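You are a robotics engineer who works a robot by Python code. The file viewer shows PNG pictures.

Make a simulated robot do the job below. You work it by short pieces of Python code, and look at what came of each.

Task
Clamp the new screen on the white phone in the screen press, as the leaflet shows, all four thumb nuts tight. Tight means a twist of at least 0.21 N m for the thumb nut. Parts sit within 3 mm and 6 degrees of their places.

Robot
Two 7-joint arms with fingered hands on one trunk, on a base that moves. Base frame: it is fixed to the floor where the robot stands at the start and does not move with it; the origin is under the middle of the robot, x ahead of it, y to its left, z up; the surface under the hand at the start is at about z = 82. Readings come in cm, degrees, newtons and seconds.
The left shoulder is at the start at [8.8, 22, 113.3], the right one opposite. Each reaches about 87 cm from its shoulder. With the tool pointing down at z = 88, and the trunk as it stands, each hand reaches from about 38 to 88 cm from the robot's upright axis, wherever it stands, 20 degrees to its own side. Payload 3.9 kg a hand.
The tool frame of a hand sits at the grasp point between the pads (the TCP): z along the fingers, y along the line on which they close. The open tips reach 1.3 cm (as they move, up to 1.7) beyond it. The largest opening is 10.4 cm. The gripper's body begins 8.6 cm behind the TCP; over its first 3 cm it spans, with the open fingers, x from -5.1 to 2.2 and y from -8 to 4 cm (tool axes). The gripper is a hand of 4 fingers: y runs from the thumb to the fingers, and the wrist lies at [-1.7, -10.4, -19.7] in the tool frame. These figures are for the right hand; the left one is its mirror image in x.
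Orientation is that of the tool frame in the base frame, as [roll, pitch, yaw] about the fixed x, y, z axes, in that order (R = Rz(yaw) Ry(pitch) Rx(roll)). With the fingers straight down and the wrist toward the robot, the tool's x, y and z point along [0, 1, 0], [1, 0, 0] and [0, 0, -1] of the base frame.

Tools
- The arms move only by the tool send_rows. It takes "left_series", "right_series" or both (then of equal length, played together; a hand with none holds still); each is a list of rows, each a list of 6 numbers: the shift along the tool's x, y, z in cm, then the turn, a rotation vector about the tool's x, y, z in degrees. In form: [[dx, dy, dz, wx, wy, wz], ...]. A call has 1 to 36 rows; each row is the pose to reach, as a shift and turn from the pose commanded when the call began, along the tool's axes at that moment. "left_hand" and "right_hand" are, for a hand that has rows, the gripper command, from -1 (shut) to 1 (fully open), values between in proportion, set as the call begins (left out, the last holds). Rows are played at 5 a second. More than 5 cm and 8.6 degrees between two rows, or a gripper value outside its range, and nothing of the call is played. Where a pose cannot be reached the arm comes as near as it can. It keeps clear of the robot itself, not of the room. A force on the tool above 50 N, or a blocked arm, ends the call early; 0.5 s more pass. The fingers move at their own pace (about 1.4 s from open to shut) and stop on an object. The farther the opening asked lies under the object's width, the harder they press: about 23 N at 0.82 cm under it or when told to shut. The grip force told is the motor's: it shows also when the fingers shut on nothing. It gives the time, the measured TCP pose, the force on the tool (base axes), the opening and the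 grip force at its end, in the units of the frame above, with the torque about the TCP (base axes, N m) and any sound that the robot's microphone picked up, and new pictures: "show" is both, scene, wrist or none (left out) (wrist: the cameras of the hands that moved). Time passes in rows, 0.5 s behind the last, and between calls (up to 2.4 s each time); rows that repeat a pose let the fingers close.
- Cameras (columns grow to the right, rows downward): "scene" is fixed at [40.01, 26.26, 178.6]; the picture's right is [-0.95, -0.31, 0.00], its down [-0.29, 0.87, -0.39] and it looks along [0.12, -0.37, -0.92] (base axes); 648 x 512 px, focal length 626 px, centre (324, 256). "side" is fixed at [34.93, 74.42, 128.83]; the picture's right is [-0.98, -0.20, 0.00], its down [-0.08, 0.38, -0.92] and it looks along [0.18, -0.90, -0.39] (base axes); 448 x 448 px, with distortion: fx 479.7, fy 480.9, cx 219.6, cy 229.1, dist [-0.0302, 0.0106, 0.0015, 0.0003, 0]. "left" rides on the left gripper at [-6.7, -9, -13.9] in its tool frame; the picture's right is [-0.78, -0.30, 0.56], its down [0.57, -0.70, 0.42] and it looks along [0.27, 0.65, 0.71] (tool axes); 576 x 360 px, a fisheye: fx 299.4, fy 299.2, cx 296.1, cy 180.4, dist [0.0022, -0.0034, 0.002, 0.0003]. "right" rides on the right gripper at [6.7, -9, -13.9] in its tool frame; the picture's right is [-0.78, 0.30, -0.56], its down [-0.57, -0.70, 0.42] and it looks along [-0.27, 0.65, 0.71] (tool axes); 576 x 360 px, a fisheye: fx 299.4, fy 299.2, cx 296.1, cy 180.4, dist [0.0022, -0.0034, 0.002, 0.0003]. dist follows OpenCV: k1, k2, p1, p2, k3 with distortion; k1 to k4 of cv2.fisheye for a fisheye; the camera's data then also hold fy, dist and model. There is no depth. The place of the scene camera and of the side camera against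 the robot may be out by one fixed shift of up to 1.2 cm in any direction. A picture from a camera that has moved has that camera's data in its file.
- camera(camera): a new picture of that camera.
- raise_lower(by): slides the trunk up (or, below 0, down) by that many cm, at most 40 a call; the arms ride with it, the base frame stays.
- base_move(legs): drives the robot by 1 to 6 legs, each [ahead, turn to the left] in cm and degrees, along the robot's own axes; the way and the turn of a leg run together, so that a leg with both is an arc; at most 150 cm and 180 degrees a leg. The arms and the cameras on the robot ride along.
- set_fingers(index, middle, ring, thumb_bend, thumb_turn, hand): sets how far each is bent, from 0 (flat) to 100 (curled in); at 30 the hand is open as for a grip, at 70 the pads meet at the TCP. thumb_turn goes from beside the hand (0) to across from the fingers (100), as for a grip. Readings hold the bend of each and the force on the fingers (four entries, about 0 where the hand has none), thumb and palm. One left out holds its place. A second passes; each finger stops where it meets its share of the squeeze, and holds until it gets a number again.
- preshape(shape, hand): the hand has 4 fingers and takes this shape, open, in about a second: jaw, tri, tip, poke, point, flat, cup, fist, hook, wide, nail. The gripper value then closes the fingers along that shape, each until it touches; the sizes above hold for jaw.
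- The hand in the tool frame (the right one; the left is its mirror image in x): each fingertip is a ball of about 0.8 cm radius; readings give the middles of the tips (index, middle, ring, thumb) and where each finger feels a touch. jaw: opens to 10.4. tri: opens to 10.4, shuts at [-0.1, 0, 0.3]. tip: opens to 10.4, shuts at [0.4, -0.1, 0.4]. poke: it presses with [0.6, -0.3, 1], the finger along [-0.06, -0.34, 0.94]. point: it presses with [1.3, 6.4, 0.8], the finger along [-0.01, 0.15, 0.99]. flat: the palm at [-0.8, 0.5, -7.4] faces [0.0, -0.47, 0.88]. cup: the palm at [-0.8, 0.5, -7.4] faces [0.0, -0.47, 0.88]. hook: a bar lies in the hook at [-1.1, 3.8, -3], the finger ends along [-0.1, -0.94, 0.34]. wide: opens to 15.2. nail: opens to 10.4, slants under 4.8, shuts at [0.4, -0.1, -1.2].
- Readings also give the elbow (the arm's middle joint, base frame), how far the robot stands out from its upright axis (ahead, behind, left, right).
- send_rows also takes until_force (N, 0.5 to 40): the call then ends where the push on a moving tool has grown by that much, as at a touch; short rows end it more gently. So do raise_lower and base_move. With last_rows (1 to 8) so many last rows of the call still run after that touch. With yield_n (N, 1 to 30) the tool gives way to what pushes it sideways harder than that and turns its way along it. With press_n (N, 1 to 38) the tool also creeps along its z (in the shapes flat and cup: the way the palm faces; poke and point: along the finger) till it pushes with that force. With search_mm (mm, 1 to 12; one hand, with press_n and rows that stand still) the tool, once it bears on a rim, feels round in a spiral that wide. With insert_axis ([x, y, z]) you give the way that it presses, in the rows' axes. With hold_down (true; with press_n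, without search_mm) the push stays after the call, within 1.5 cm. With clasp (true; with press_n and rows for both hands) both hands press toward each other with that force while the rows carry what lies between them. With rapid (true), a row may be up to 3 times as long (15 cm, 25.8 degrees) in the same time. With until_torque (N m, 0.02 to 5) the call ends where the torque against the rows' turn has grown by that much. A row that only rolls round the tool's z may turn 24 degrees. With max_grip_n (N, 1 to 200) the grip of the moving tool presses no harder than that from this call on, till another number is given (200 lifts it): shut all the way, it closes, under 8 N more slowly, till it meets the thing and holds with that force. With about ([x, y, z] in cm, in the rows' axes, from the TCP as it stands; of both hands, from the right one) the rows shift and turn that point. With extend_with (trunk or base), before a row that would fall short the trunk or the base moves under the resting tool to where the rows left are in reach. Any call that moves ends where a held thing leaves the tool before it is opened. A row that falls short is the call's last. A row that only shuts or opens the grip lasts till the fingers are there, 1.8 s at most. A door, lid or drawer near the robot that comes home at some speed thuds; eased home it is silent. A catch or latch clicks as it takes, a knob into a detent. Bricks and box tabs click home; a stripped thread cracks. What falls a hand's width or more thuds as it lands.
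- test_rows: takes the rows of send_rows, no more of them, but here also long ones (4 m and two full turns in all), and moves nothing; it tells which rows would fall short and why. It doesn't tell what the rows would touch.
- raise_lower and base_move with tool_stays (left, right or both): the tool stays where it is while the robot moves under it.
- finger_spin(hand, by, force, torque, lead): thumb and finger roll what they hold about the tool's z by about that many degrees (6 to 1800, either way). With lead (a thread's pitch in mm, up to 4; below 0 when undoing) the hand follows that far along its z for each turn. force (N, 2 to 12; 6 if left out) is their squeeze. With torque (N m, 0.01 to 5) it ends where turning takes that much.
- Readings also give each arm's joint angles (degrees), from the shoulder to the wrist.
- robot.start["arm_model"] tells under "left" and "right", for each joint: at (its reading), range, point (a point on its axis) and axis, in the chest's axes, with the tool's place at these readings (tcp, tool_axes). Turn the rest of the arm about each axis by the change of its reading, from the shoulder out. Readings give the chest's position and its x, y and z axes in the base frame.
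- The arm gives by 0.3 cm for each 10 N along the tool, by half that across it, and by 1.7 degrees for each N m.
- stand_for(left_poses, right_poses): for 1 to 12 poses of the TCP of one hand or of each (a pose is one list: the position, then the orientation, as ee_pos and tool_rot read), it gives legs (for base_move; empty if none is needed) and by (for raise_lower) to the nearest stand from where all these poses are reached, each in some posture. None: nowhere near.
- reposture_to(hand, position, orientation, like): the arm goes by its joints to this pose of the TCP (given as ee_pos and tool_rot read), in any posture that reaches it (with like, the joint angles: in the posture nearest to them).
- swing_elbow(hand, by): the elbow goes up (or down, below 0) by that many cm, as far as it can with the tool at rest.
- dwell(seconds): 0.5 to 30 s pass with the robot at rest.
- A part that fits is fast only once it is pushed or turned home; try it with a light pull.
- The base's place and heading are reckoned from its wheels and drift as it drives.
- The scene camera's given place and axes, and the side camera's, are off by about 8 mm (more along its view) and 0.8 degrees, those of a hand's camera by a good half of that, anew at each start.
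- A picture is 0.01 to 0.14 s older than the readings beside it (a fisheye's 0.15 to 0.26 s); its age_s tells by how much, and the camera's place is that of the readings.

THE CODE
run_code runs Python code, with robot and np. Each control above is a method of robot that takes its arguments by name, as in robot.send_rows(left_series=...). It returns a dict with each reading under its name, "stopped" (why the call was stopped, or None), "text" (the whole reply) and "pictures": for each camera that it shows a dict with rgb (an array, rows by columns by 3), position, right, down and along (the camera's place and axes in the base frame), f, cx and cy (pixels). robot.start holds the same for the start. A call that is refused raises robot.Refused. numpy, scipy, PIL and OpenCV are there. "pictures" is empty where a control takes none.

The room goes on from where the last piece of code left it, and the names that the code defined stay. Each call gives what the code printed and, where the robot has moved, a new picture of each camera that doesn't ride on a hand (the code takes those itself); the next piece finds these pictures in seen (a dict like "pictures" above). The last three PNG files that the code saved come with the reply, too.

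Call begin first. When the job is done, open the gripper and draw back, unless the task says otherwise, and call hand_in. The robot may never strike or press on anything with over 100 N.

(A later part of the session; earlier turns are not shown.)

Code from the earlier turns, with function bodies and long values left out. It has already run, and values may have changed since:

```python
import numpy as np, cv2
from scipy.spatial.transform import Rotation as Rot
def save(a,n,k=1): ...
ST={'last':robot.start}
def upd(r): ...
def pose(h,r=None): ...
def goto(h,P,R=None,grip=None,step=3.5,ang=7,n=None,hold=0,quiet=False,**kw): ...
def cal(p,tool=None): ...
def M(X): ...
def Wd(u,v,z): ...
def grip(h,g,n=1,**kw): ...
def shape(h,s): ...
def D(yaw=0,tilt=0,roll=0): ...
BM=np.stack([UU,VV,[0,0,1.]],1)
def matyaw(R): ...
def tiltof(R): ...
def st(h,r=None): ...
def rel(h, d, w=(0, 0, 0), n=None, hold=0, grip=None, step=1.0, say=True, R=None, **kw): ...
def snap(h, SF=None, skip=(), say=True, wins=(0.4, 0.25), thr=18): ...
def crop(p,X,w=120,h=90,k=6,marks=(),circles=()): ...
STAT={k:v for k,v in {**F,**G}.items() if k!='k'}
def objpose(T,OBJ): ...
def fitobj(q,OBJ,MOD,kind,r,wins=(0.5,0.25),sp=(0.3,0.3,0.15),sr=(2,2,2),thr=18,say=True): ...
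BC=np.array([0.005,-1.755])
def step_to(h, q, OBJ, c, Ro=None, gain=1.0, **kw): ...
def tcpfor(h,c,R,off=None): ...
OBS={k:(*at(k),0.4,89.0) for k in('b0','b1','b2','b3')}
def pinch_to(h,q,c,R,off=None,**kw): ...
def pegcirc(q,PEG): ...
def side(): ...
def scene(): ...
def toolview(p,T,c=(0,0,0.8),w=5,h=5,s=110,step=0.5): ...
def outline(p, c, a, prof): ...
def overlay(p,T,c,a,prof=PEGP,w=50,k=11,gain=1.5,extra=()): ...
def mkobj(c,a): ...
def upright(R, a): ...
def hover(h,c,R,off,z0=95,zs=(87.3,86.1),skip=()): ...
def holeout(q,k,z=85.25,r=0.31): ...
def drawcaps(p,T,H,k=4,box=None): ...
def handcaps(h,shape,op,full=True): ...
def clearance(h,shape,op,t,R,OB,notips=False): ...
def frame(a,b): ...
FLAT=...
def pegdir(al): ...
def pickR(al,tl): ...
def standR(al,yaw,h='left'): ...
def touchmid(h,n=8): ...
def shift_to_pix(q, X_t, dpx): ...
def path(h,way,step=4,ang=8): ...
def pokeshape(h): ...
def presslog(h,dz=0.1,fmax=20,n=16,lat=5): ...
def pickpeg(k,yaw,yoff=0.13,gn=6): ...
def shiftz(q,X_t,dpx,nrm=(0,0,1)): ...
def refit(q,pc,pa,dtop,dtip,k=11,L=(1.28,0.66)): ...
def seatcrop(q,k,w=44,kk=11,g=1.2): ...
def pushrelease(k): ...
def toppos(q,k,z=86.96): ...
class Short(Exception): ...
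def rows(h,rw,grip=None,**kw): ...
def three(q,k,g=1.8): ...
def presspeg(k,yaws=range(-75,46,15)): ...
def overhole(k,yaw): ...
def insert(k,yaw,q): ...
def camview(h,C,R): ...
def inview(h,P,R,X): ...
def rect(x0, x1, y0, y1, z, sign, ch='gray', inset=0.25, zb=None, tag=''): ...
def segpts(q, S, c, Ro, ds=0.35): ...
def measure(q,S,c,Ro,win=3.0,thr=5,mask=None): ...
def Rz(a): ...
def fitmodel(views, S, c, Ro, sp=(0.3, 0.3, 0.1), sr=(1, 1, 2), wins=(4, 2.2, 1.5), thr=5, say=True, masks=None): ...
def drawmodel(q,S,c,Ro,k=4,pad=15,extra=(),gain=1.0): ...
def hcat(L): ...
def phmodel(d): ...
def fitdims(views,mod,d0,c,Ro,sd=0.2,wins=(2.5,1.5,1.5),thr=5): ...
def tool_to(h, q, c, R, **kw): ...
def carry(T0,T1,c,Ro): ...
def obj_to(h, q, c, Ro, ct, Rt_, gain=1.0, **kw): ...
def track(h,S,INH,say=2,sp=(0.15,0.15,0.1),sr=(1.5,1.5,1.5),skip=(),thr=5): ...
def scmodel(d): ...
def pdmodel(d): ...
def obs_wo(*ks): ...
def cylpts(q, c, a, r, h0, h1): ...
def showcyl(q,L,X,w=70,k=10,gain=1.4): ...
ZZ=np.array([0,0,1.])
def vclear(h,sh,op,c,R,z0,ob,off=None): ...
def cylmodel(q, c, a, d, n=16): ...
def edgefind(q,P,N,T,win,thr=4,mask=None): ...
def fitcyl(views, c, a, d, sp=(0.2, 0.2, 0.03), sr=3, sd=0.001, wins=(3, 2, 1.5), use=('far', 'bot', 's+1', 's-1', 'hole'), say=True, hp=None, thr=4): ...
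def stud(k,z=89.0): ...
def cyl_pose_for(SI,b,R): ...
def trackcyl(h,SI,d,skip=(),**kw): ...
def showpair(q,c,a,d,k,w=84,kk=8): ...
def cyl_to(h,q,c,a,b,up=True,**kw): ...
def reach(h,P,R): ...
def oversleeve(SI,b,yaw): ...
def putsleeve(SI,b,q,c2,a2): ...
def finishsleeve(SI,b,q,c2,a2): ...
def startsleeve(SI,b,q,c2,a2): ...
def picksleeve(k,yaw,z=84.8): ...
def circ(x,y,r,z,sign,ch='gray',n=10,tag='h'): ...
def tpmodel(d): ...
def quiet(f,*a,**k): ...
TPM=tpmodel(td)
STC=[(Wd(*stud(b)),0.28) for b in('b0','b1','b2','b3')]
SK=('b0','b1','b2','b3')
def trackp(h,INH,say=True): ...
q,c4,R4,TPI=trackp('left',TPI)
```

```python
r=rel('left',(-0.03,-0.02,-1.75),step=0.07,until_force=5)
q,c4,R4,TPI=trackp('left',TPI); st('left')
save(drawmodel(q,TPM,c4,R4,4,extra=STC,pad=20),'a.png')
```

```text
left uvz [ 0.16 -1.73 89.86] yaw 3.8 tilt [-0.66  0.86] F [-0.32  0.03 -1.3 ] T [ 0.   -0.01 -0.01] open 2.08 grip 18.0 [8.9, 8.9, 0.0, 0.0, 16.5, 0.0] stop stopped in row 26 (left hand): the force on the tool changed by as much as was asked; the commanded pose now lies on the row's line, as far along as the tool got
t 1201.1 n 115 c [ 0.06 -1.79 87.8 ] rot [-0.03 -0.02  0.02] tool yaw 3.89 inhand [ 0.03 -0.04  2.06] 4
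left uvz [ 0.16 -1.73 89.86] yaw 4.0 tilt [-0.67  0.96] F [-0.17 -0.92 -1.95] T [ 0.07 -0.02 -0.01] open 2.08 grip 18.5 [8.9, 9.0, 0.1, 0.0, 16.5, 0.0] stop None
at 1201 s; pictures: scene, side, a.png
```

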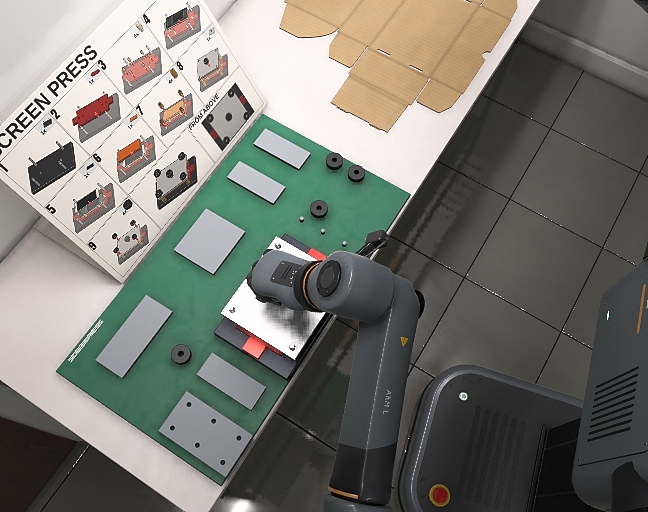

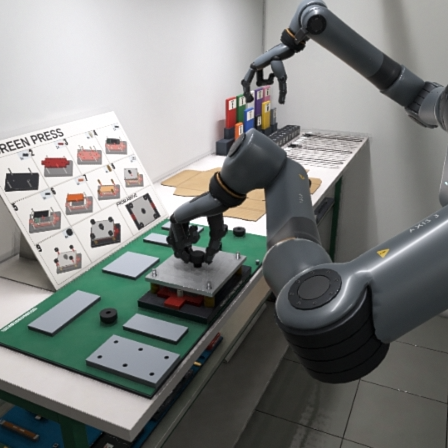

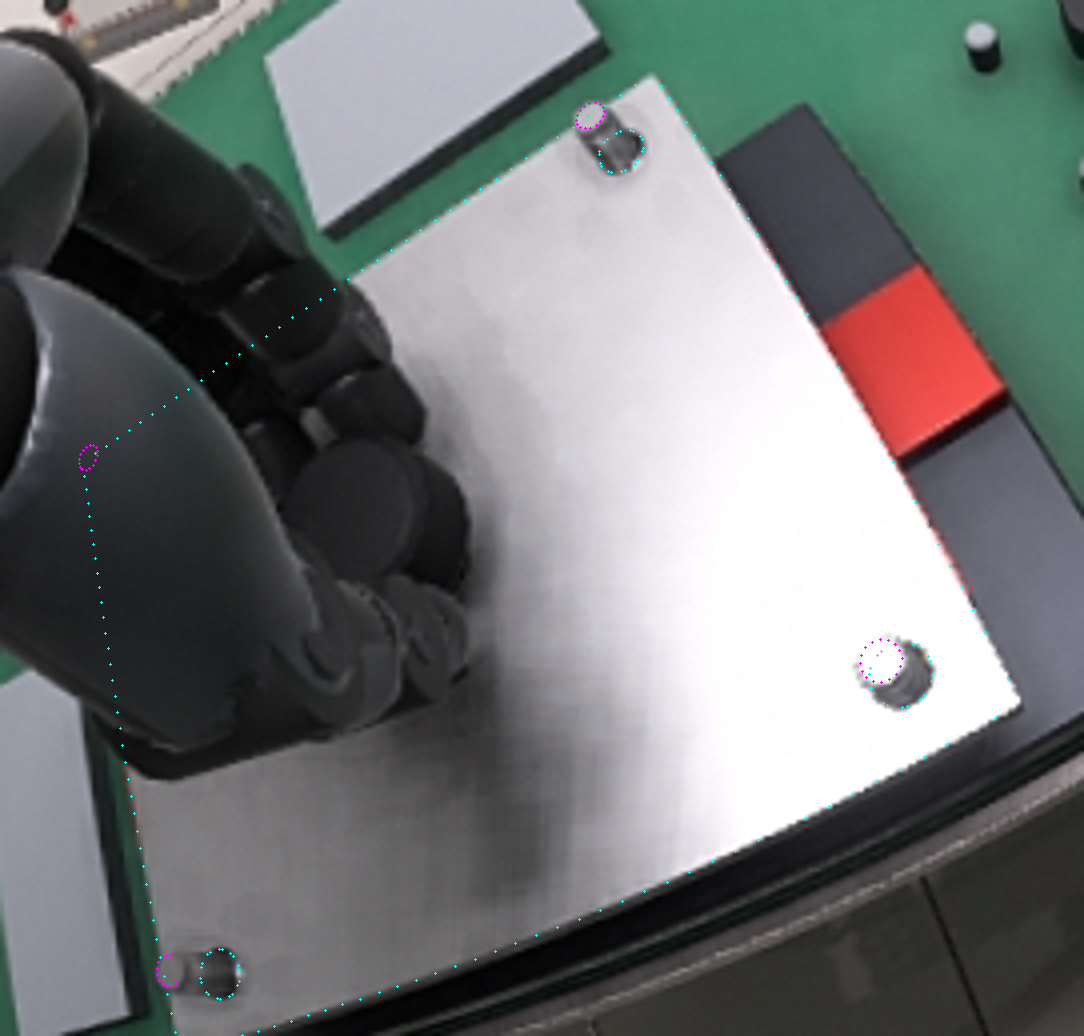

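```python
grip('left',-0.15,4); st('left')
rel('left',(0,0,5.5),step=0.7)
OBS['knob']=(BC[0],BC[1],1.5,90.25); FLAT['plate']=(-7.5,7.5,-8.36,4.85,87.8)
qa=snap('left'); c5,R5=fitmodel([qa],TPM[:4],Wd(*BC,87.75),BM.copy(),sp=(0.2,0.2,0.2),sr=(1,1,2),thr=8)
shape('left','tip')
NV=[]
for P,R in [((-17,7,96),D(-10,5)),((-16,7.5,89),D(-20,-3))]:
    P=Wd(*P); print(clearance('left','tip',4.5,P,R,obs_wo()));reach('left',P,R); goto('left',P,R,quiet=True); NV.append(snap('left'))
save(hcat([crop(qq,Wd(*OBS['n0'][:2],83.7),70,70,10) for qq in NV]),'a.png')
save(crop(side(),Wd(*OBS['n0'][:2],83.7),40,30,20),'b.png')
```

```text
left uvz [ 0.18 -1.72 89.85] yaw 3.8 tilt [-0.66  0.96] F [ 0.01 -0.16 -0.28] T [-0.01 -0.02  0.  ] open 4.41 grip 0.1 [0.0, 0.1, 0.0, 0.0, 0.0, 0.0] stop None
left uvz [-0.09 -1.77 95.21] yaw 3.8 tilt [-0.66  0.96] F [ 0.2   0.87 -0.6 ] T [-0.   -0.03 -0.03] open 4.41 grip 0.1 [0.0, 0.0, 0.1, 0.1, 0.0, 0.1] stop None
snap n 6 inl 5 med 0.17 corr [0.   0.04 0.04] tool [ 0.05 -1.79 95.26] yaw 3.81 tilt [-0.69  0.91]
fit c [ 0.07 -1.76 87.8 ] rot [ 0.13  0.12 -0.02] sd [0.01 0.01 0.04 0.28 0.34 0.14] n [122] med [0.07]
(10.12, 'n0', [-0.9, 3.0, 0.4])
snap n 5 inl 4 med 0.29 corr [0.03 0.04 0.06] tool [-16.74   6.94  96.28] yaw -10.03 tilt [-0.77 -4.44]
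(3.6, 'n0', [0.0, -3.1, 0.3])
snap n 2 inl 2 med 0.29 corr [0.09 0.   0.03] tool [-15.91   7.51  88.98] yaw -19.94 tilt [0.87 2.56]
at 1213 s; pictures: scene, side, a.png, b.png
```

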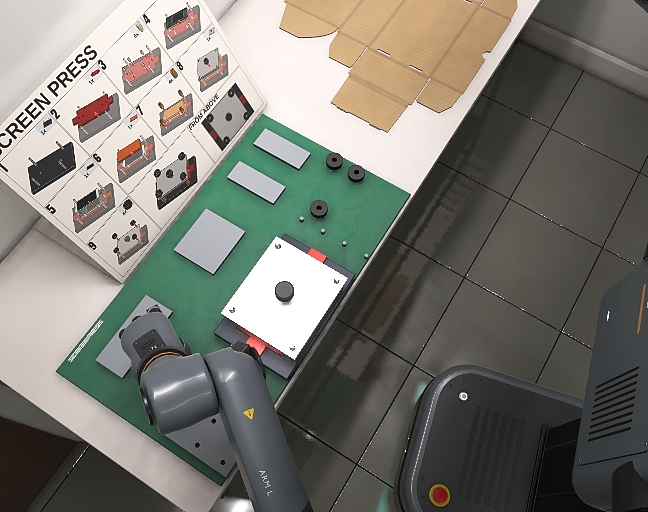

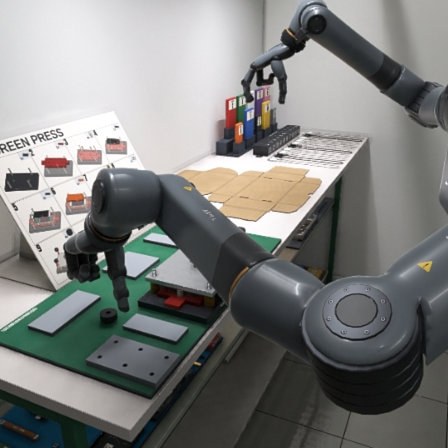

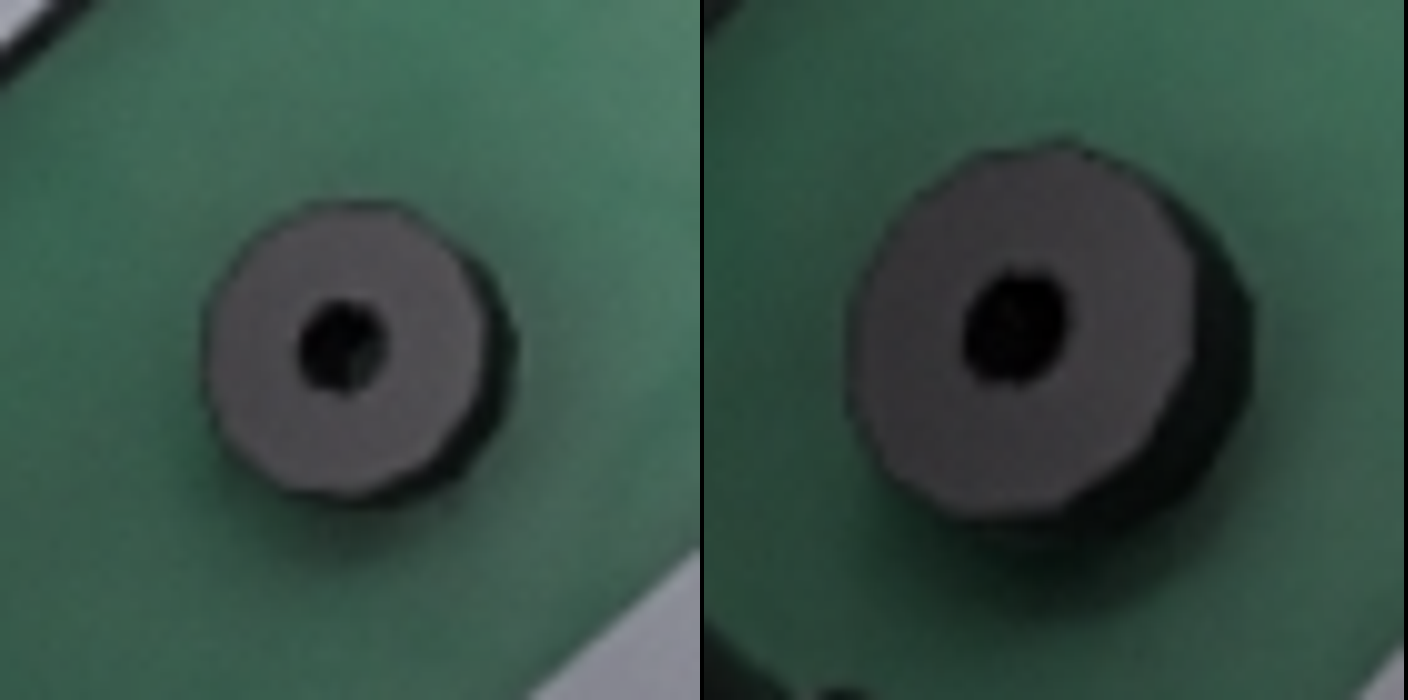

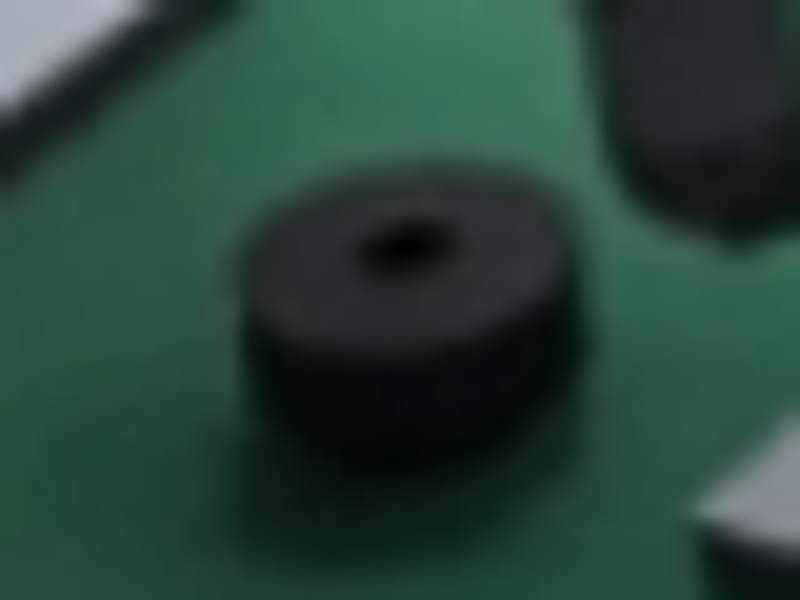

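```python
nb,na,ND=fitcyl(NV,Wd(*OBS['n0'][:2],83.45),ZZ,(1.43,0.95,0.45),sp=(0.2,0.2,0.15),sr=0.05,sd=0.15,use=('far','near','bot','s+1','s-1','hole'),thr=3)
s_=side()
save(hcat([showcyl(qq,[(nb,ZZ,ND[0],0,ND[1],(0,255,255)),(nb,ZZ,ND[2],ND[1],ND[1],(255,0,255))],nb,60,9,2.2) for qq in NV]+[showcyl(s_,[(nb,ZZ,ND[0],0,ND[1],(0,255,255))],nb,30,18,2.5)]),'a.png')
for k,z in [('n0',84.0),('n1',84.0),('n2',84.0),('n3',84.0),('b0',88.95),('b1',88.95),('b2',88.95),('b3',88.95)]:
    out=[]
    for y in range(-90,46,15):
        R=D(y,-2); P=tcpfor('left',(OBS[k][0],OBS[k][1],z),R); c=clearance('left','tip',4.0,P,R,obs_wo(k,'table','plate')); out.append('%d:%.1f'%(y,c[0]))
    print(k,' '.join(out))
```

```text
cyl bottom [-15.19   7.21  83.53] top [-15.19   7.21  84.62] lean [ 0. -0.] dims [1.45 1.09 0.46] sd [0.01 0.03 0.06 0.05 0.05]
     bot:-0.02(15) far:0.08(16) hole:0.15(8) near:-0.05(8) s+1:0.10(9) s-1:0.21(9)
     bot:-0.11(14) far:-0.04(16) hole:-0.12(8) near:0.01(8) s+1:0.35(9) s-1:-0.29(9)
n0 -90:1.6 -75:2.3 -60:2.0 -45:1.3 -30:0.7 -15:0.3 0:0.1 15:0.1 30:0.2 45:0.6
n1 -90:-0.0 -75:0.7 -60:0.5 -45:-0.0 -30:0.1 -15:0.6 0:1.3 15:1.8 30:1.1 45:0.3
n2 -90:2.7 -75:2.7 -60:2.0 -45:1.3 -30:0.5 -15:-0.2 0:-0.6 15:-0.6 30:-0.2 45:0.5
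n3 -90:2.0 -75:1.8 -60:1.4 -45:1.2 -30:0.6 -15:-0.2 0:-0.7 15:-0.7 30:-0.3 45:0.4
b0 -90:1.8 -75:1.9 -60:1.9 -45:1.9 -30:1.8 -15:1.4 0:1.2 15:1.1 30:1.1 45:1.2
b1 -90:1.9 -75:1.8 -60:1.6 -45:1.3 -30:1.2 -15:1.1 0:1.1 15:1.2 30:1.4 45:1.8
b2 -90:1.9 -75:1.9 -60:1.7 -45:1.4 -30:1.3 -15:1.3 0:1.3 15:1.3 30:1.5 45:1.9
b3 -90:1.7 -75:1.9 -60:1.9 -45:1.9 -30:1.9 -15:1.6 0:1.3 15:1.3 30:1.3 45:1.3
at 1215 s; pictures: a.png
```

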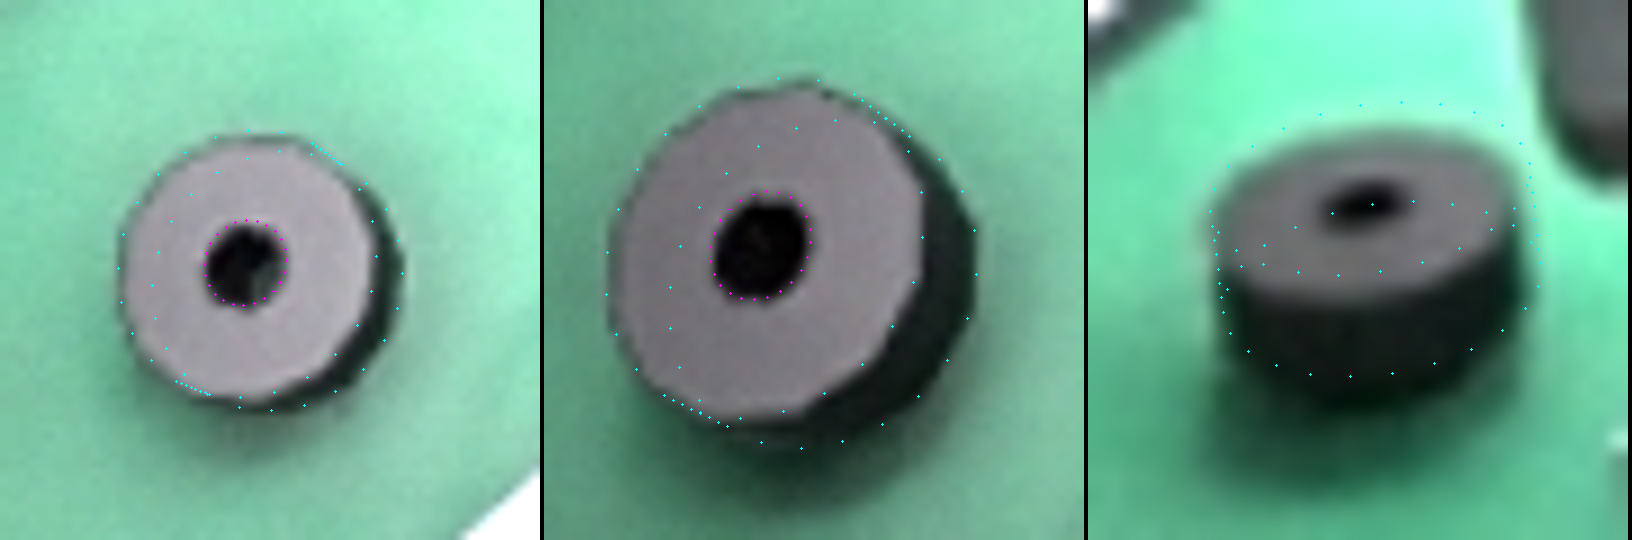

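```python
nb,na,ND=fitcyl(NV+[s_],Wd(*OBS['n0'][:2],83.32),ZZ,(1.45,1.08,0.45),sp=(0.2,0.2,0.15),sr=0.05,sd=0.05,use=('far','near','bot','s+1','s-1','hole'),thr=3)
for k_ in SK: STAT.pop(k_,None)
PLC=Wd(0.065,-1.775,87.8)
def snapP(h,say=True):
    q=snap(h,say=False); t,R=q['T']
    try:
        c,Ro=fitmodel([q],TPM[:4],PLC,BM.copy(),sp=(0.08,0.08,0.05),sr=(0.12,0.12,0.15),wins=(3,1.5),thr=10,say=False); n=int(np.sum(np.abs(ST['fit'][1][0])<0.5))
    except Exception as e: n=0
    if n>15:
        dR=BM@Ro.T; T=(PLC+dR@(t-c),dR@R); u=q['used']; q=cal(q,T); q['used']=u
    if say: print('snapP pts',len(q['used']),'edge n',n,'shift',M(q['T'][0])-M(t),'tool',M(q['T'][0]),'yaw %.2f'%matyaw(q['T'][1]),'tilt',tiltof(q['T'][1]))
    return q
NOFF=np.array([-0.43,-0.15,0.36]); NUSE=('far','near','bot','s+1','hole')
NZ=float(M(nb)[2])
def shownut(q,c,a,w=80,k=7,b=None):
    L=[(c,a,ND[0],0,ND[1],(0,255,255)),(c,a,ND[2],ND[1],ND[1],(255,0,255))]
    if b: L.append((Wd(*stud(b,87.8)),ZZ,0.39,0,1.2,(255,255,0)))
    return showcyl(q,L,c,w,k,1.6)
def picknut(k,yaw,z=83.93,gn=7):
    R=D(yaw,-2); c=(OBS[k][0],OBS[k][1],z); cl=vclear('left','tip',4.0,c,R,93,obs_wo(k,'table'),NOFF); print('clear',cl); assert cl[0]>0.3
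    P=tcpfor('left',(c[0],c[1],93.5),R,NOFF); reach('left',P,R); goto('left',P,R,grip=-0.22,quiet=True)
    P=tcpfor('left',(c[0],c[1],86),R,NOFF); reach('left',P,R); goto('left',P,R,step=2,quiet=True)
    q=snapP('left'); cc,aa,_=fitcyl([q],Wd(c[0],c[1],NZ),ZZ,ND,sp=(0.2,0.2,0.01),sr=0.05,use=NUSE,thr=3); m=M(cc)
    r=pinch_to('left',q,(m[0],m[1],z),R,NOFF,step=0.25,until_force=2.5); assert not r['stopped']
    for it in range(3):
        q=snapP('left'); cc,aa,_=fitcyl([q],cc,ZZ,ND,sp=(0.2,0.2,0.01),sr=0.05,use=NUSE,thr=3)
        e=q['T'][1].T@(cc+ZZ*(z-NZ)-q['T'][0])-NOFF; print('off',e)
        if (abs(e[0])<0.06 and abs(e[2])<0.12) or it==2: break
        m=M(cc); pinch_to('left',q,(m[0],m[1],z),R,NOFF,step=0.3,until_force=2.5)
    i0=shownut(q,cc,aa)
    grip('left',-1,6,max_grip_n=gn); st('left'); print(ST['last']['left_fingertips'])
    q0=snapP('left'); c1,a1,_=fitcyl([q0],cc,aa,ND,sp=(0.2,0.2,0.02),sr=1,use=NUSE,thr=3); NI=(q0['T'][1].T@(c1-q0['T'][0]),q0['T'][1].T@a1); print(NI)
    OBS.pop(k,None)
    rel('left',(0,0,1.5),step=0.4,say=False)
    q,c2,a2=tracknut(NI)
    return NI,hcat([i0,shownut(q0,c1,a1),shownut(q,c2,a2)])
def tracknut(NI,sp=(0.2,0.2,0.03),sr=3):
    q=snapP('left'); t,R=q['T']; c,a,_=fitcyl([q],t+R@NI[0],R@NI[1],ND,sp=sp,sr=sr,use=NUSE,hp=0.6,thr=3); print('   in hand',R.T@(c-t),np.degrees((R.T@a)[:2])); return q,c,a
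NI,im=picknut('n0',-65); save(im,'a.png')
```

```text
cyl bottom [-15.21   7.31  83.31] top [-15.21   7.31  84.4 ] lean [ 0. -0.] dims [1.45 1.1  0.44] sd [0.01 0.01 0.03 0.05 0.05]
     bot:0.12(14) far:-0.01(16) hole:0.56(8) near:0.14(8) s+1:0.11(9) s-1:0.42(9)
     bot:-0.18(13) far:0.48(16) hole:-0.08(8) near:-0.21(8) s+1:0.59(9) s-1:-0.28(9)
     bot:0.17(15) far:-0.27(16) hole:-0.22(8) near:0.12(8) s+1:-0.14(9) s-1:-0.22(9)
clear (2.28, 'priser', [0.0, -2.9, 0.3])
snapP pts 3 edge n 89 shift [ 0.03 -0.06  0.05] tool [-15.28   7.74  86.27] yaw -64.90 tilt [1.59 0.65]
cyl bottom [-15.17   7.23  83.31] top [-15.17   7.23  84.4 ] lean [ 0. -0.] dims [1.45 1.1  0.44] sd [0.01 0.01 0.01 0.05 0.05]
     bot:-0.22(14) far:0.07(15) hole:0.26(8) near:-0.10(7) s+1:0.19(9)
snapP pts 2 edge n 73 shift [ 0.04 -0.05  0.02] tool [-15.24   7.7   84.38] yaw -64.91 tilt [1.61 0.62]
cyl bottom [-15.18   7.24  83.31] top [-15.18   7.24  84.4 ] lean [ 0. -0.] dims [1.45 1.1  0.44] sd [0.01 0.01 0.01 0.05 0.05]
     bot:-0.21(13) far:-0.12(14) hole:0.06(8) near:-0.10(8) s+1:0.42(9)
off [-0.   -0.    0.09]
left uvz [-15.38   7.88  84.36] yaw -65.0 tilt [1.67 0.67] F [-0.1   0.06 -0.08] T [-0.02 -0.04  0.  ] open 2.36 grip 7.1 [5.6, 0.0, 0.0, 0.0, 5.7, 0.1] stop None
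[[-0.81, 1.9, 0.39], [1.09, -0.35, -5.66], [3.02, -0.54, -6.32], [0.09, -2.03, 0.23]]
snapP pts 2 edge n 73 shift [ 0.04 -0.05  0.03] tool [-15.24   7.7   84.39] yaw -64.92 tilt [1.6  0.62]
cyl bottom [-15.04   7.36  83.31] top [-15.04   7.36  84.41] lean [ 0.08 -0.12] dims [1.45 1.1  0.44] sd [0.01 0.02 0.02 0.65 0.74]
     bot:-0.27(12) far:-0.12(12) hole:0.13(8) near:-0.17(7) s+1:0.25(9)
(array([-0.39,  0.  ,  1.08]), array([-0.  ,  0.03, -1.  ]))
snapP pts 3 edge n 87 shift [ 0.03 -0.06  0.03] tool [-15.25   7.67  85.86] yaw -64.88 tilt [1.94 0.86]
cyl bottom [-15.02   7.32  84.77] top [-14.99   7.3   85.87] lean [ 1.3  -0.73] dims [1.45 1.1  0.44] sd [0.02 0.02 0.03 0.79 1.17]
     bot:-0.41(11) far:-0.22(13) hole:0.40(8) near:0.03(7) s+1:0.13(9)
   in hand [-0.42  0.02  1.09] [-1.26  2.99]
at 1228 s; pictures: scene, side, a.png
```

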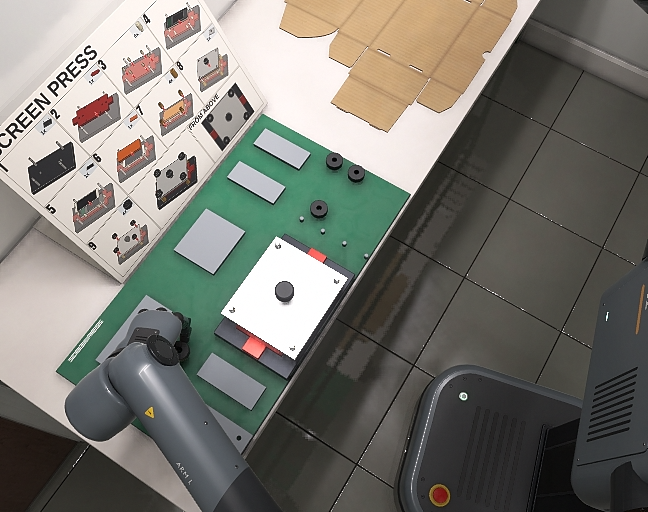

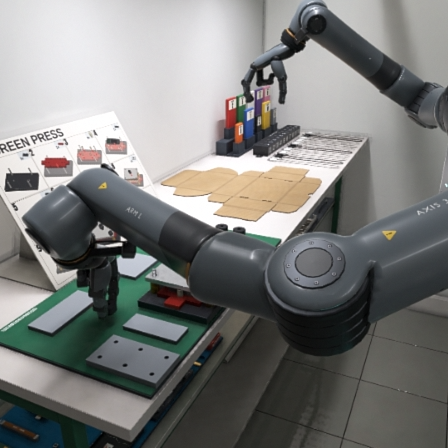

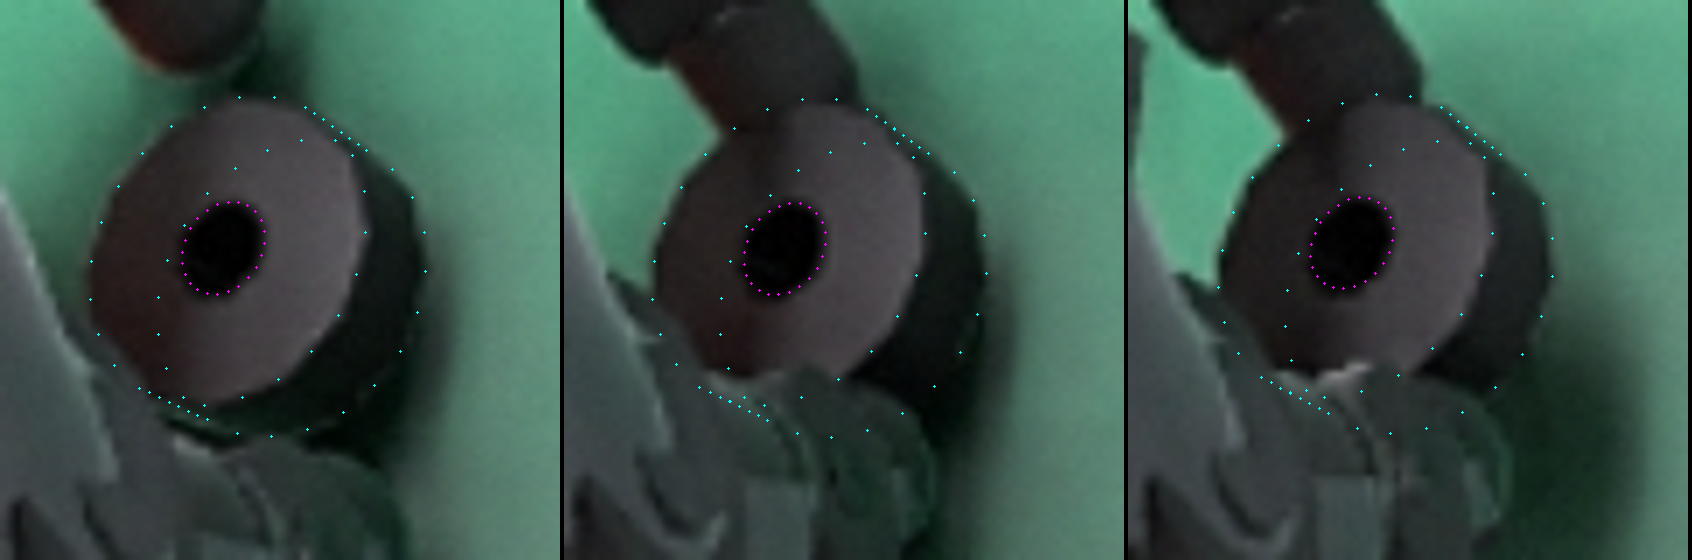

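```python
def overnut(NI,b,yaw):
    t,R0_=pose('left'); rel('left',(0,0,94-t[2]),step=1.5,say=False)
    R=D(yaw,-2); P=Wd(*stud(b,92.6))-R@NI[0]; reach('left',P,R); goto('left',P,R,step=2.5,quiet=True)
    q,c2,a2=tracknut(NI); i1=shownut(q,c2,a2,100,6,b)
    cyl_to('left',q,c2,a2,stud(b,89.85),up=False,step=0.4,until_force=2.5)
    q,c2,a2=tracknut(NI); print('stud',stud(b))
    return q,c2,a2,hcat([i1,shownut(q,c2,a2,84,7,b)])
q,c2,a2,im=overnut(NI,'b0',-55); save(im,'a.png'); save(crop(side(),Wd(*stud('b0')),50,40,16),'b.png')
```

```text
snapP pts 4 edge n 147 shift [ 0.01 -0.01  0.04] tool [-6.25  3.92 93.56] yaw -54.93 tilt [1.55 1.12]
cyl bottom [-5.99  3.61 92.48] top [-5.97  3.59 93.58] lean [ 1.39 -0.57] dims [1.45 1.1  0.44] sd [0.02 0.02 0.03 0.83 1.12]
     bot:-0.01(15) far:-0.16(13) hole:0.00(8) near:-0.26(5) s+1:0.32(9)
   in hand [-0.41 -0.    1.08] [-1.24  2.72]
left uvz [-6.6   4.1  90.76] yaw -54.9 tilt [1.5  1.17] F [-0.65  0.15 -0.3 ] T [ 0.   -0.01  0.  ] open 2.44 grip 7.1 [5.9, 0.0, 0.1, 0.0, 6.0, 0.0] stop None
snapP pts 4 edge n 133 shift [0.08 0.   0.01] tool [-6.48  4.   90.85] yaw -55.00 tilt [1.56 1.13]
cyl bottom [-6.21  3.68 89.77] top [-6.18  3.66 90.87] lean [ 1.68 -0.81] dims [1.45 1.1  0.44] sd [0.02 0.02 0.03 0.83 1.17]
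     bot:-0.12(14) far:-0.03(13) hole:0.17(7) near:-0.12(6) s+1:0.29(9)
   in hand [-0.42  0.    1.08] [-1.6   2.83]
stud [-6.19  3.66 89.  ]
at 1234 s; pictures: scene, side, a.png, b.png
```

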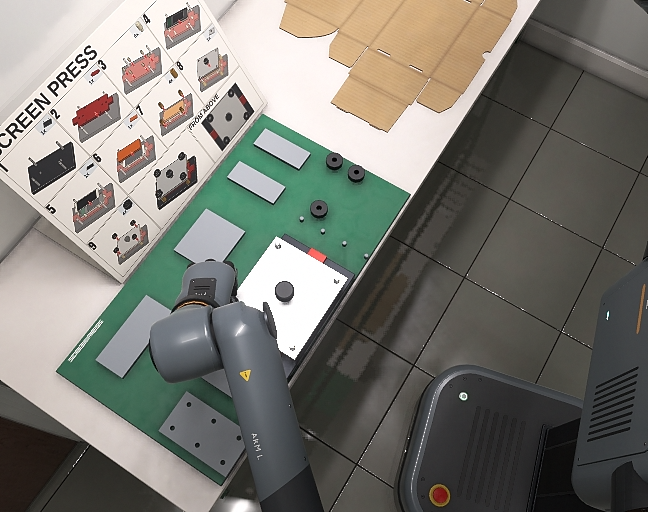

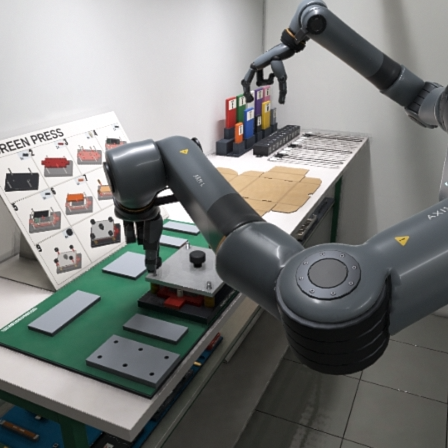

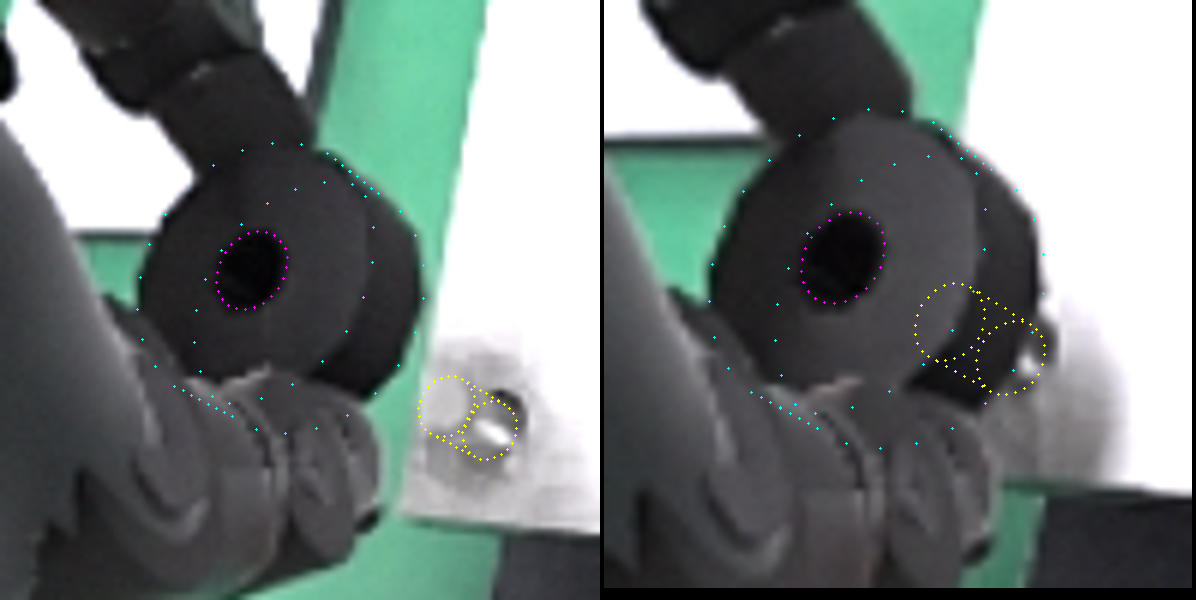

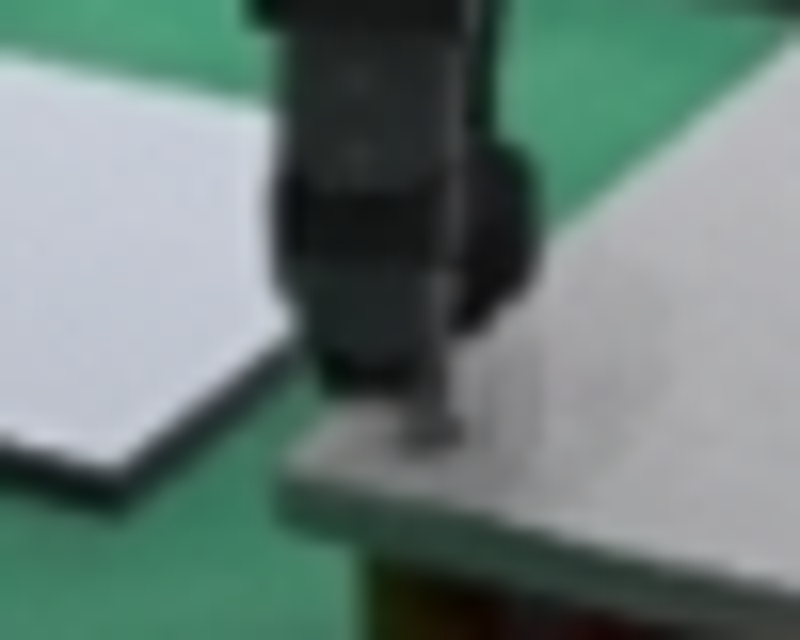

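```python
r=cyl_to('left',q,c2,a2,stud('b0',88.6),up=False,step=0.04,until_force=2.5)
q,c2,a2=tracknut(NI); st('left'); print(r['text'][-300:])
save(shownut(q,c2,a2,84,7,'b0'),'a.png'); save(crop(side(),Wd(*stud('b0')),50,40,16),'b.png')
```

```text
left uvz [-6.49  4.13 89.71] yaw -54.9 tilt [1.5  1.17] F [2.09 1.12 0.9 ] T [-0.01 -0.    0.02] open 2.6 grip 6.7 [7.0, 0.0, 0.0, 0.0, 5.1, 0.0] stop None
snapP pts 4 edge n 130 shift [ 0.05 -0.01  0.05] tool [-6.41  4.01 89.8 ] yaw -55.00 tilt [1.58 1.22]
cyl bottom [-6.14  3.72 88.72] top [-6.14  3.7  89.82] lean [ 0.03 -0.82] dims [1.45 1.1  0.44] sd [0.02 0.02 0.03 0.88 1.09]
     bot:-0.18(13) far:-0.08(12) hole:0.12(8) near:0.06(7) s+1:0.34(9)
   in hand [-0.39  0.02  1.08] [-0.6   1.55]
left uvz [-6.5   4.13 89.71] yaw -54.8 tilt [1.49 1.18] F [1.74 0.76 0.03] T [ 0.   -0.06 -0.03] open 2.61 grip 7.0 [7.0, 0.1, 0.0, 0.1, 5.0, 0.0] stop None
joints allow a turn about the tool's z of: [80.0, -120.0]
trunk travel left (down, up): [-60.0, 34.0]
robot x, y, heading: [0.06, 0.04, 0.1]
stands out: [67.1, 23.5, 43.4, 57.4]
chest position: [0.08, -0.01, 114.57]
chest axes: [[1.0, -0.0001, -0.0002], [0.0001, 1.0, 0.0004], [0.0002, -0.0004, 1.0]]
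at 1240 s; pictures: scene, side, a.png, b.png
```

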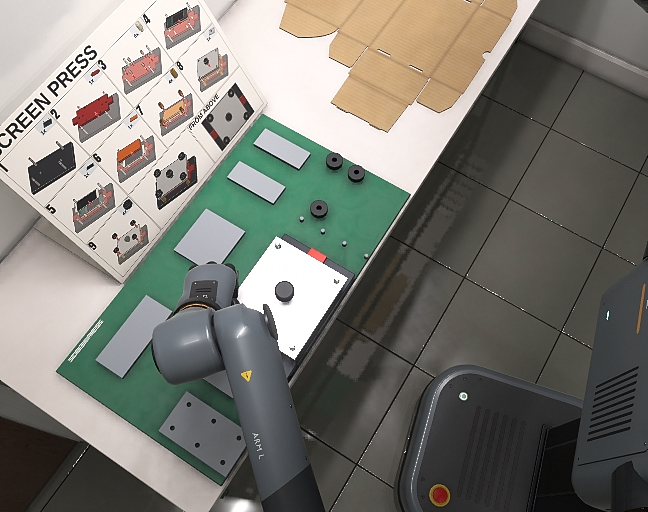

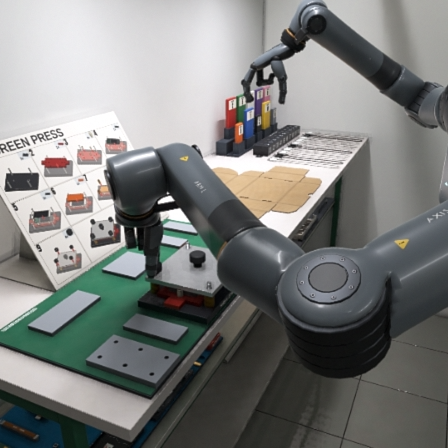

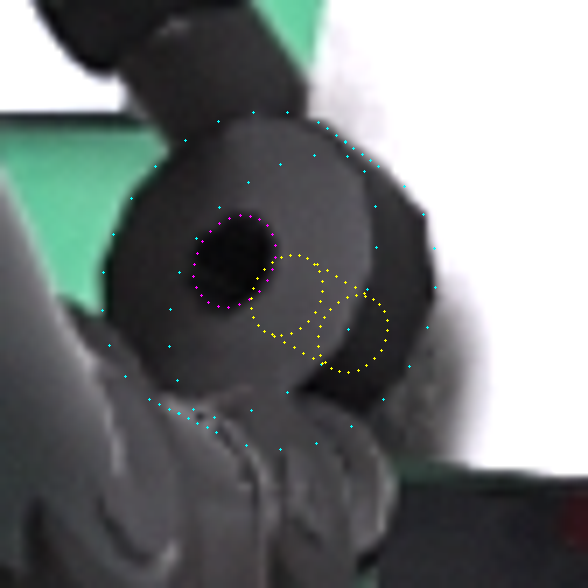

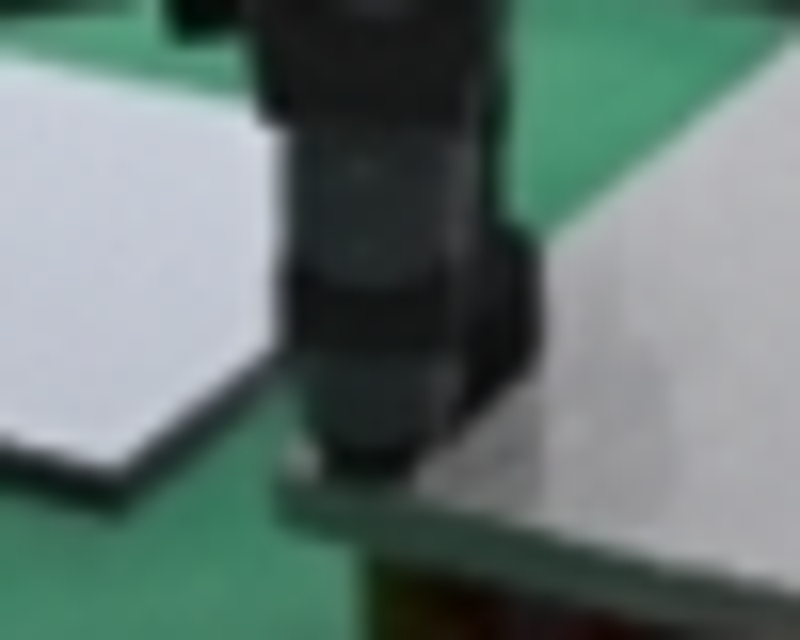

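```python
rel('left',(0.06,0.03,0),n=1,hold=2)
r=rel('left',(0,0,-0.5),step=0.03,until_force=2.5)
q,c2,a2=tracknut(NI,sp=(0.2,0.2,0.1)); st('left')
save(shownut(q,c2,a2,84,7,'b0'),'a.png')
```

```text
left uvz [-6.49  4.17 89.55] yaw -54.8 tilt [1.49 1.18] F [ 1.53 -0.41 -0.1 ] T [ 0.01  0.02 -0.02] open 2.61 grip 7.1 [6.4, 0.1, 0.0, 0.0, 5.5, 0.1] stop None
left uvz [-6.48  4.16 89.55] yaw -54.8 tilt [1.41 1.12] F [-0.47 -0.63  2.2 ] T [-0.01  0.02  0.03] open 2.54 grip 6.5 [6.2, 0.0, 0.1, 0.0, 6.4, 0.0] stop stopped in row 9 (left hand): the force on the tool changed by as much as was asked; the commanded pose now lies on the row's line, as far along as the tool got
snapP pts 4 edge n 127 shift [ 0.04 -0.02  0.04] tool [-6.36  4.03 89.7 ] yaw -55.04 tilt [1.48 1.16]
cyl bottom [-6.1   3.74 88.63] top [-6.08  3.72 89.72] lean [ 1.33 -0.74] dims [1.45 1.1  0.44] sd [0.03 0.05 0.07 0.91 1.18]
     bot:-0.04(13) far:-0.26(13) hole:-0.03(7) near:-0.15(7) s+1:0.19(9)
   in hand [-0.38  0.01  1.08] [-1.27  2.54]
left uvz [-6.48  4.16 89.55] yaw -54.8 tilt [1.49 1.18] F [-0.24 -0.32  1.5 ] T [0.   0.03 0.01] open 2.54 grip 7.3 [6.1, 0.0, 0.1, 0.1, 6.3, 0.0] stop None
at 1244 s; pictures: scene, side, a.png
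```

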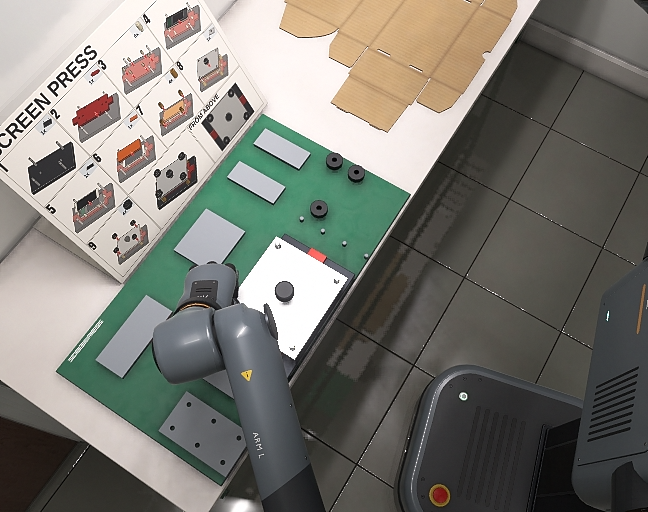

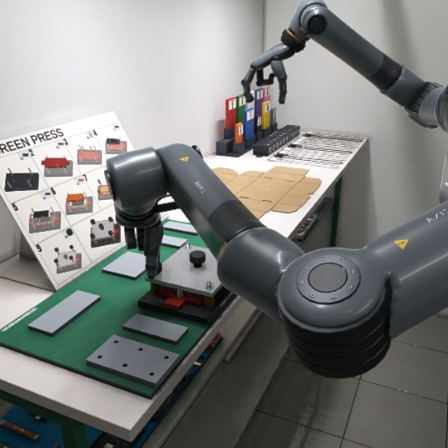

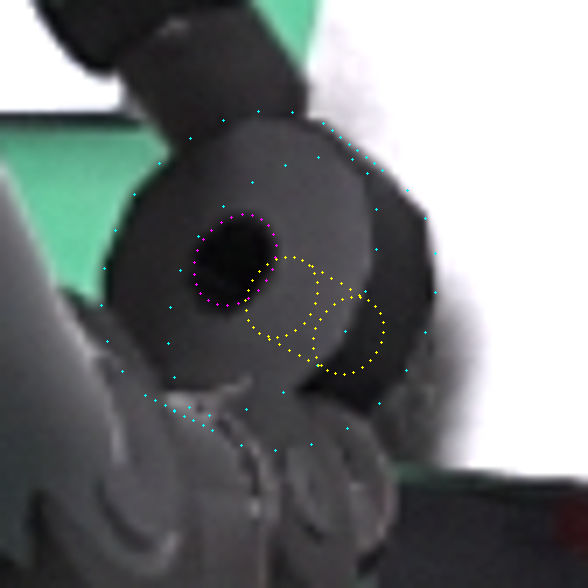

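```python
def spin(h,**kw):
    r=upd(robot.finger_spin(hand=h,**kw)); T=r['text']
    for L in T.split('\n'):
        if not L.startswith(('left_','right_','trunk','robot x','stands','chest')): print('  >>',L)
    st(h); return r
def nutz(b,z,q=None,say=True):
    q=q or snapP('left'); c,a,_=fitcyl([q],Wd(*stud(b,z)),ZZ,ND,sp=(0.015,0.015,0.3),sr=0.1,use=NUSE,hp=0.6,thr=3,wins=(4,2.5,1.5),say=say); return q,c,a
q,c2,a2=nutz('b0',88.65,q); i0=shownut(q,c2,a2,84,7,'b0')
r=spin('left',by=360,force=6,torque=0.1,lead=1.25)
print([k for k in r.keys()])
q,c2,a2=nutz('b0',88.55); print(ST['last']['left_fingertips'])
save(hcat([i0,shownut(q,c2,a2,84,7,'b0')]),'a.png')
```

```text
cyl bottom [-6.17  3.65 88.75] top [-6.17  3.66 89.85] lean [0.01 0.01] dims [1.45 1.1  0.44] sd [0.01 0.01 0.02 0.1  0.1 ]
     bot:-0.11(13) far:-0.19(11) hole:0.42(8) near:-0.25(7) s+1:0.79(9)
  >> clock: 1278.0
  >> fingers rolled: 360.0
  >> strokes: 4
left uvz [-6.17  3.86 89.76] yaw -114.8 tilt [2.02 1.27] F [ 0.51 -0.05 -0.31] T [-0.02  0.01  0.  ] open 3.63 grip 0.1 [0.0, 0.0, 0.0, 0.1, 0.0, 0.0] stop None
['stopped', 'text', 'clock', 'left_ee_pos', 'left_tool_rot', 'left_ft_force', 'left_mean force', 'left_torque', 'left_opening', 'left_gripper_force', 'left_shape', 'left_bend', 'left_finger forces', 'left_fingertips', 'left_joint angles', 'left_elbow', 'right_ee_pos', 'right_tool_rot', 'right_ft_force', 'right_mean force', 'right_torque', 'right_opening', 'right_gripper_force', 'right_shape', 'right_bend', 'right_finger forces', 'right_fingertips', 'right_joint angles', 'right_elbow', 'trunk travel left (down, up)', 'robot x, y, heading', 'stands out', 'chest position', 'chest axes', 'fingers rolled', 'strokes', 'pictures']
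snapP pts 4 edge n 87 shift [ 0.02 -0.05  0.07] tool [-6.02  3.72 89.68] yaw -114.72 tilt [2.02 1.26]
cyl bottom [-6.18  3.64 88.65] top [-6.18  3.64 89.75] lean [ 0.01 -0.01] dims [1.45 1.1  0.44] sd [0.01 0.01 0.02 0.1  0.1 ]
     bot:-0.07(13) far:-0.10(14) hole:-0.69(7) near:0.08(6) s+1:0.44(9)
[[-0.98, 2.49, 0.41], [1.07, -0.4, -4.58], [3.05, -0.66, -5.37], [0.03, -2.56, 0.3]]
at 1278 s; pictures: scene, side, a.png
```

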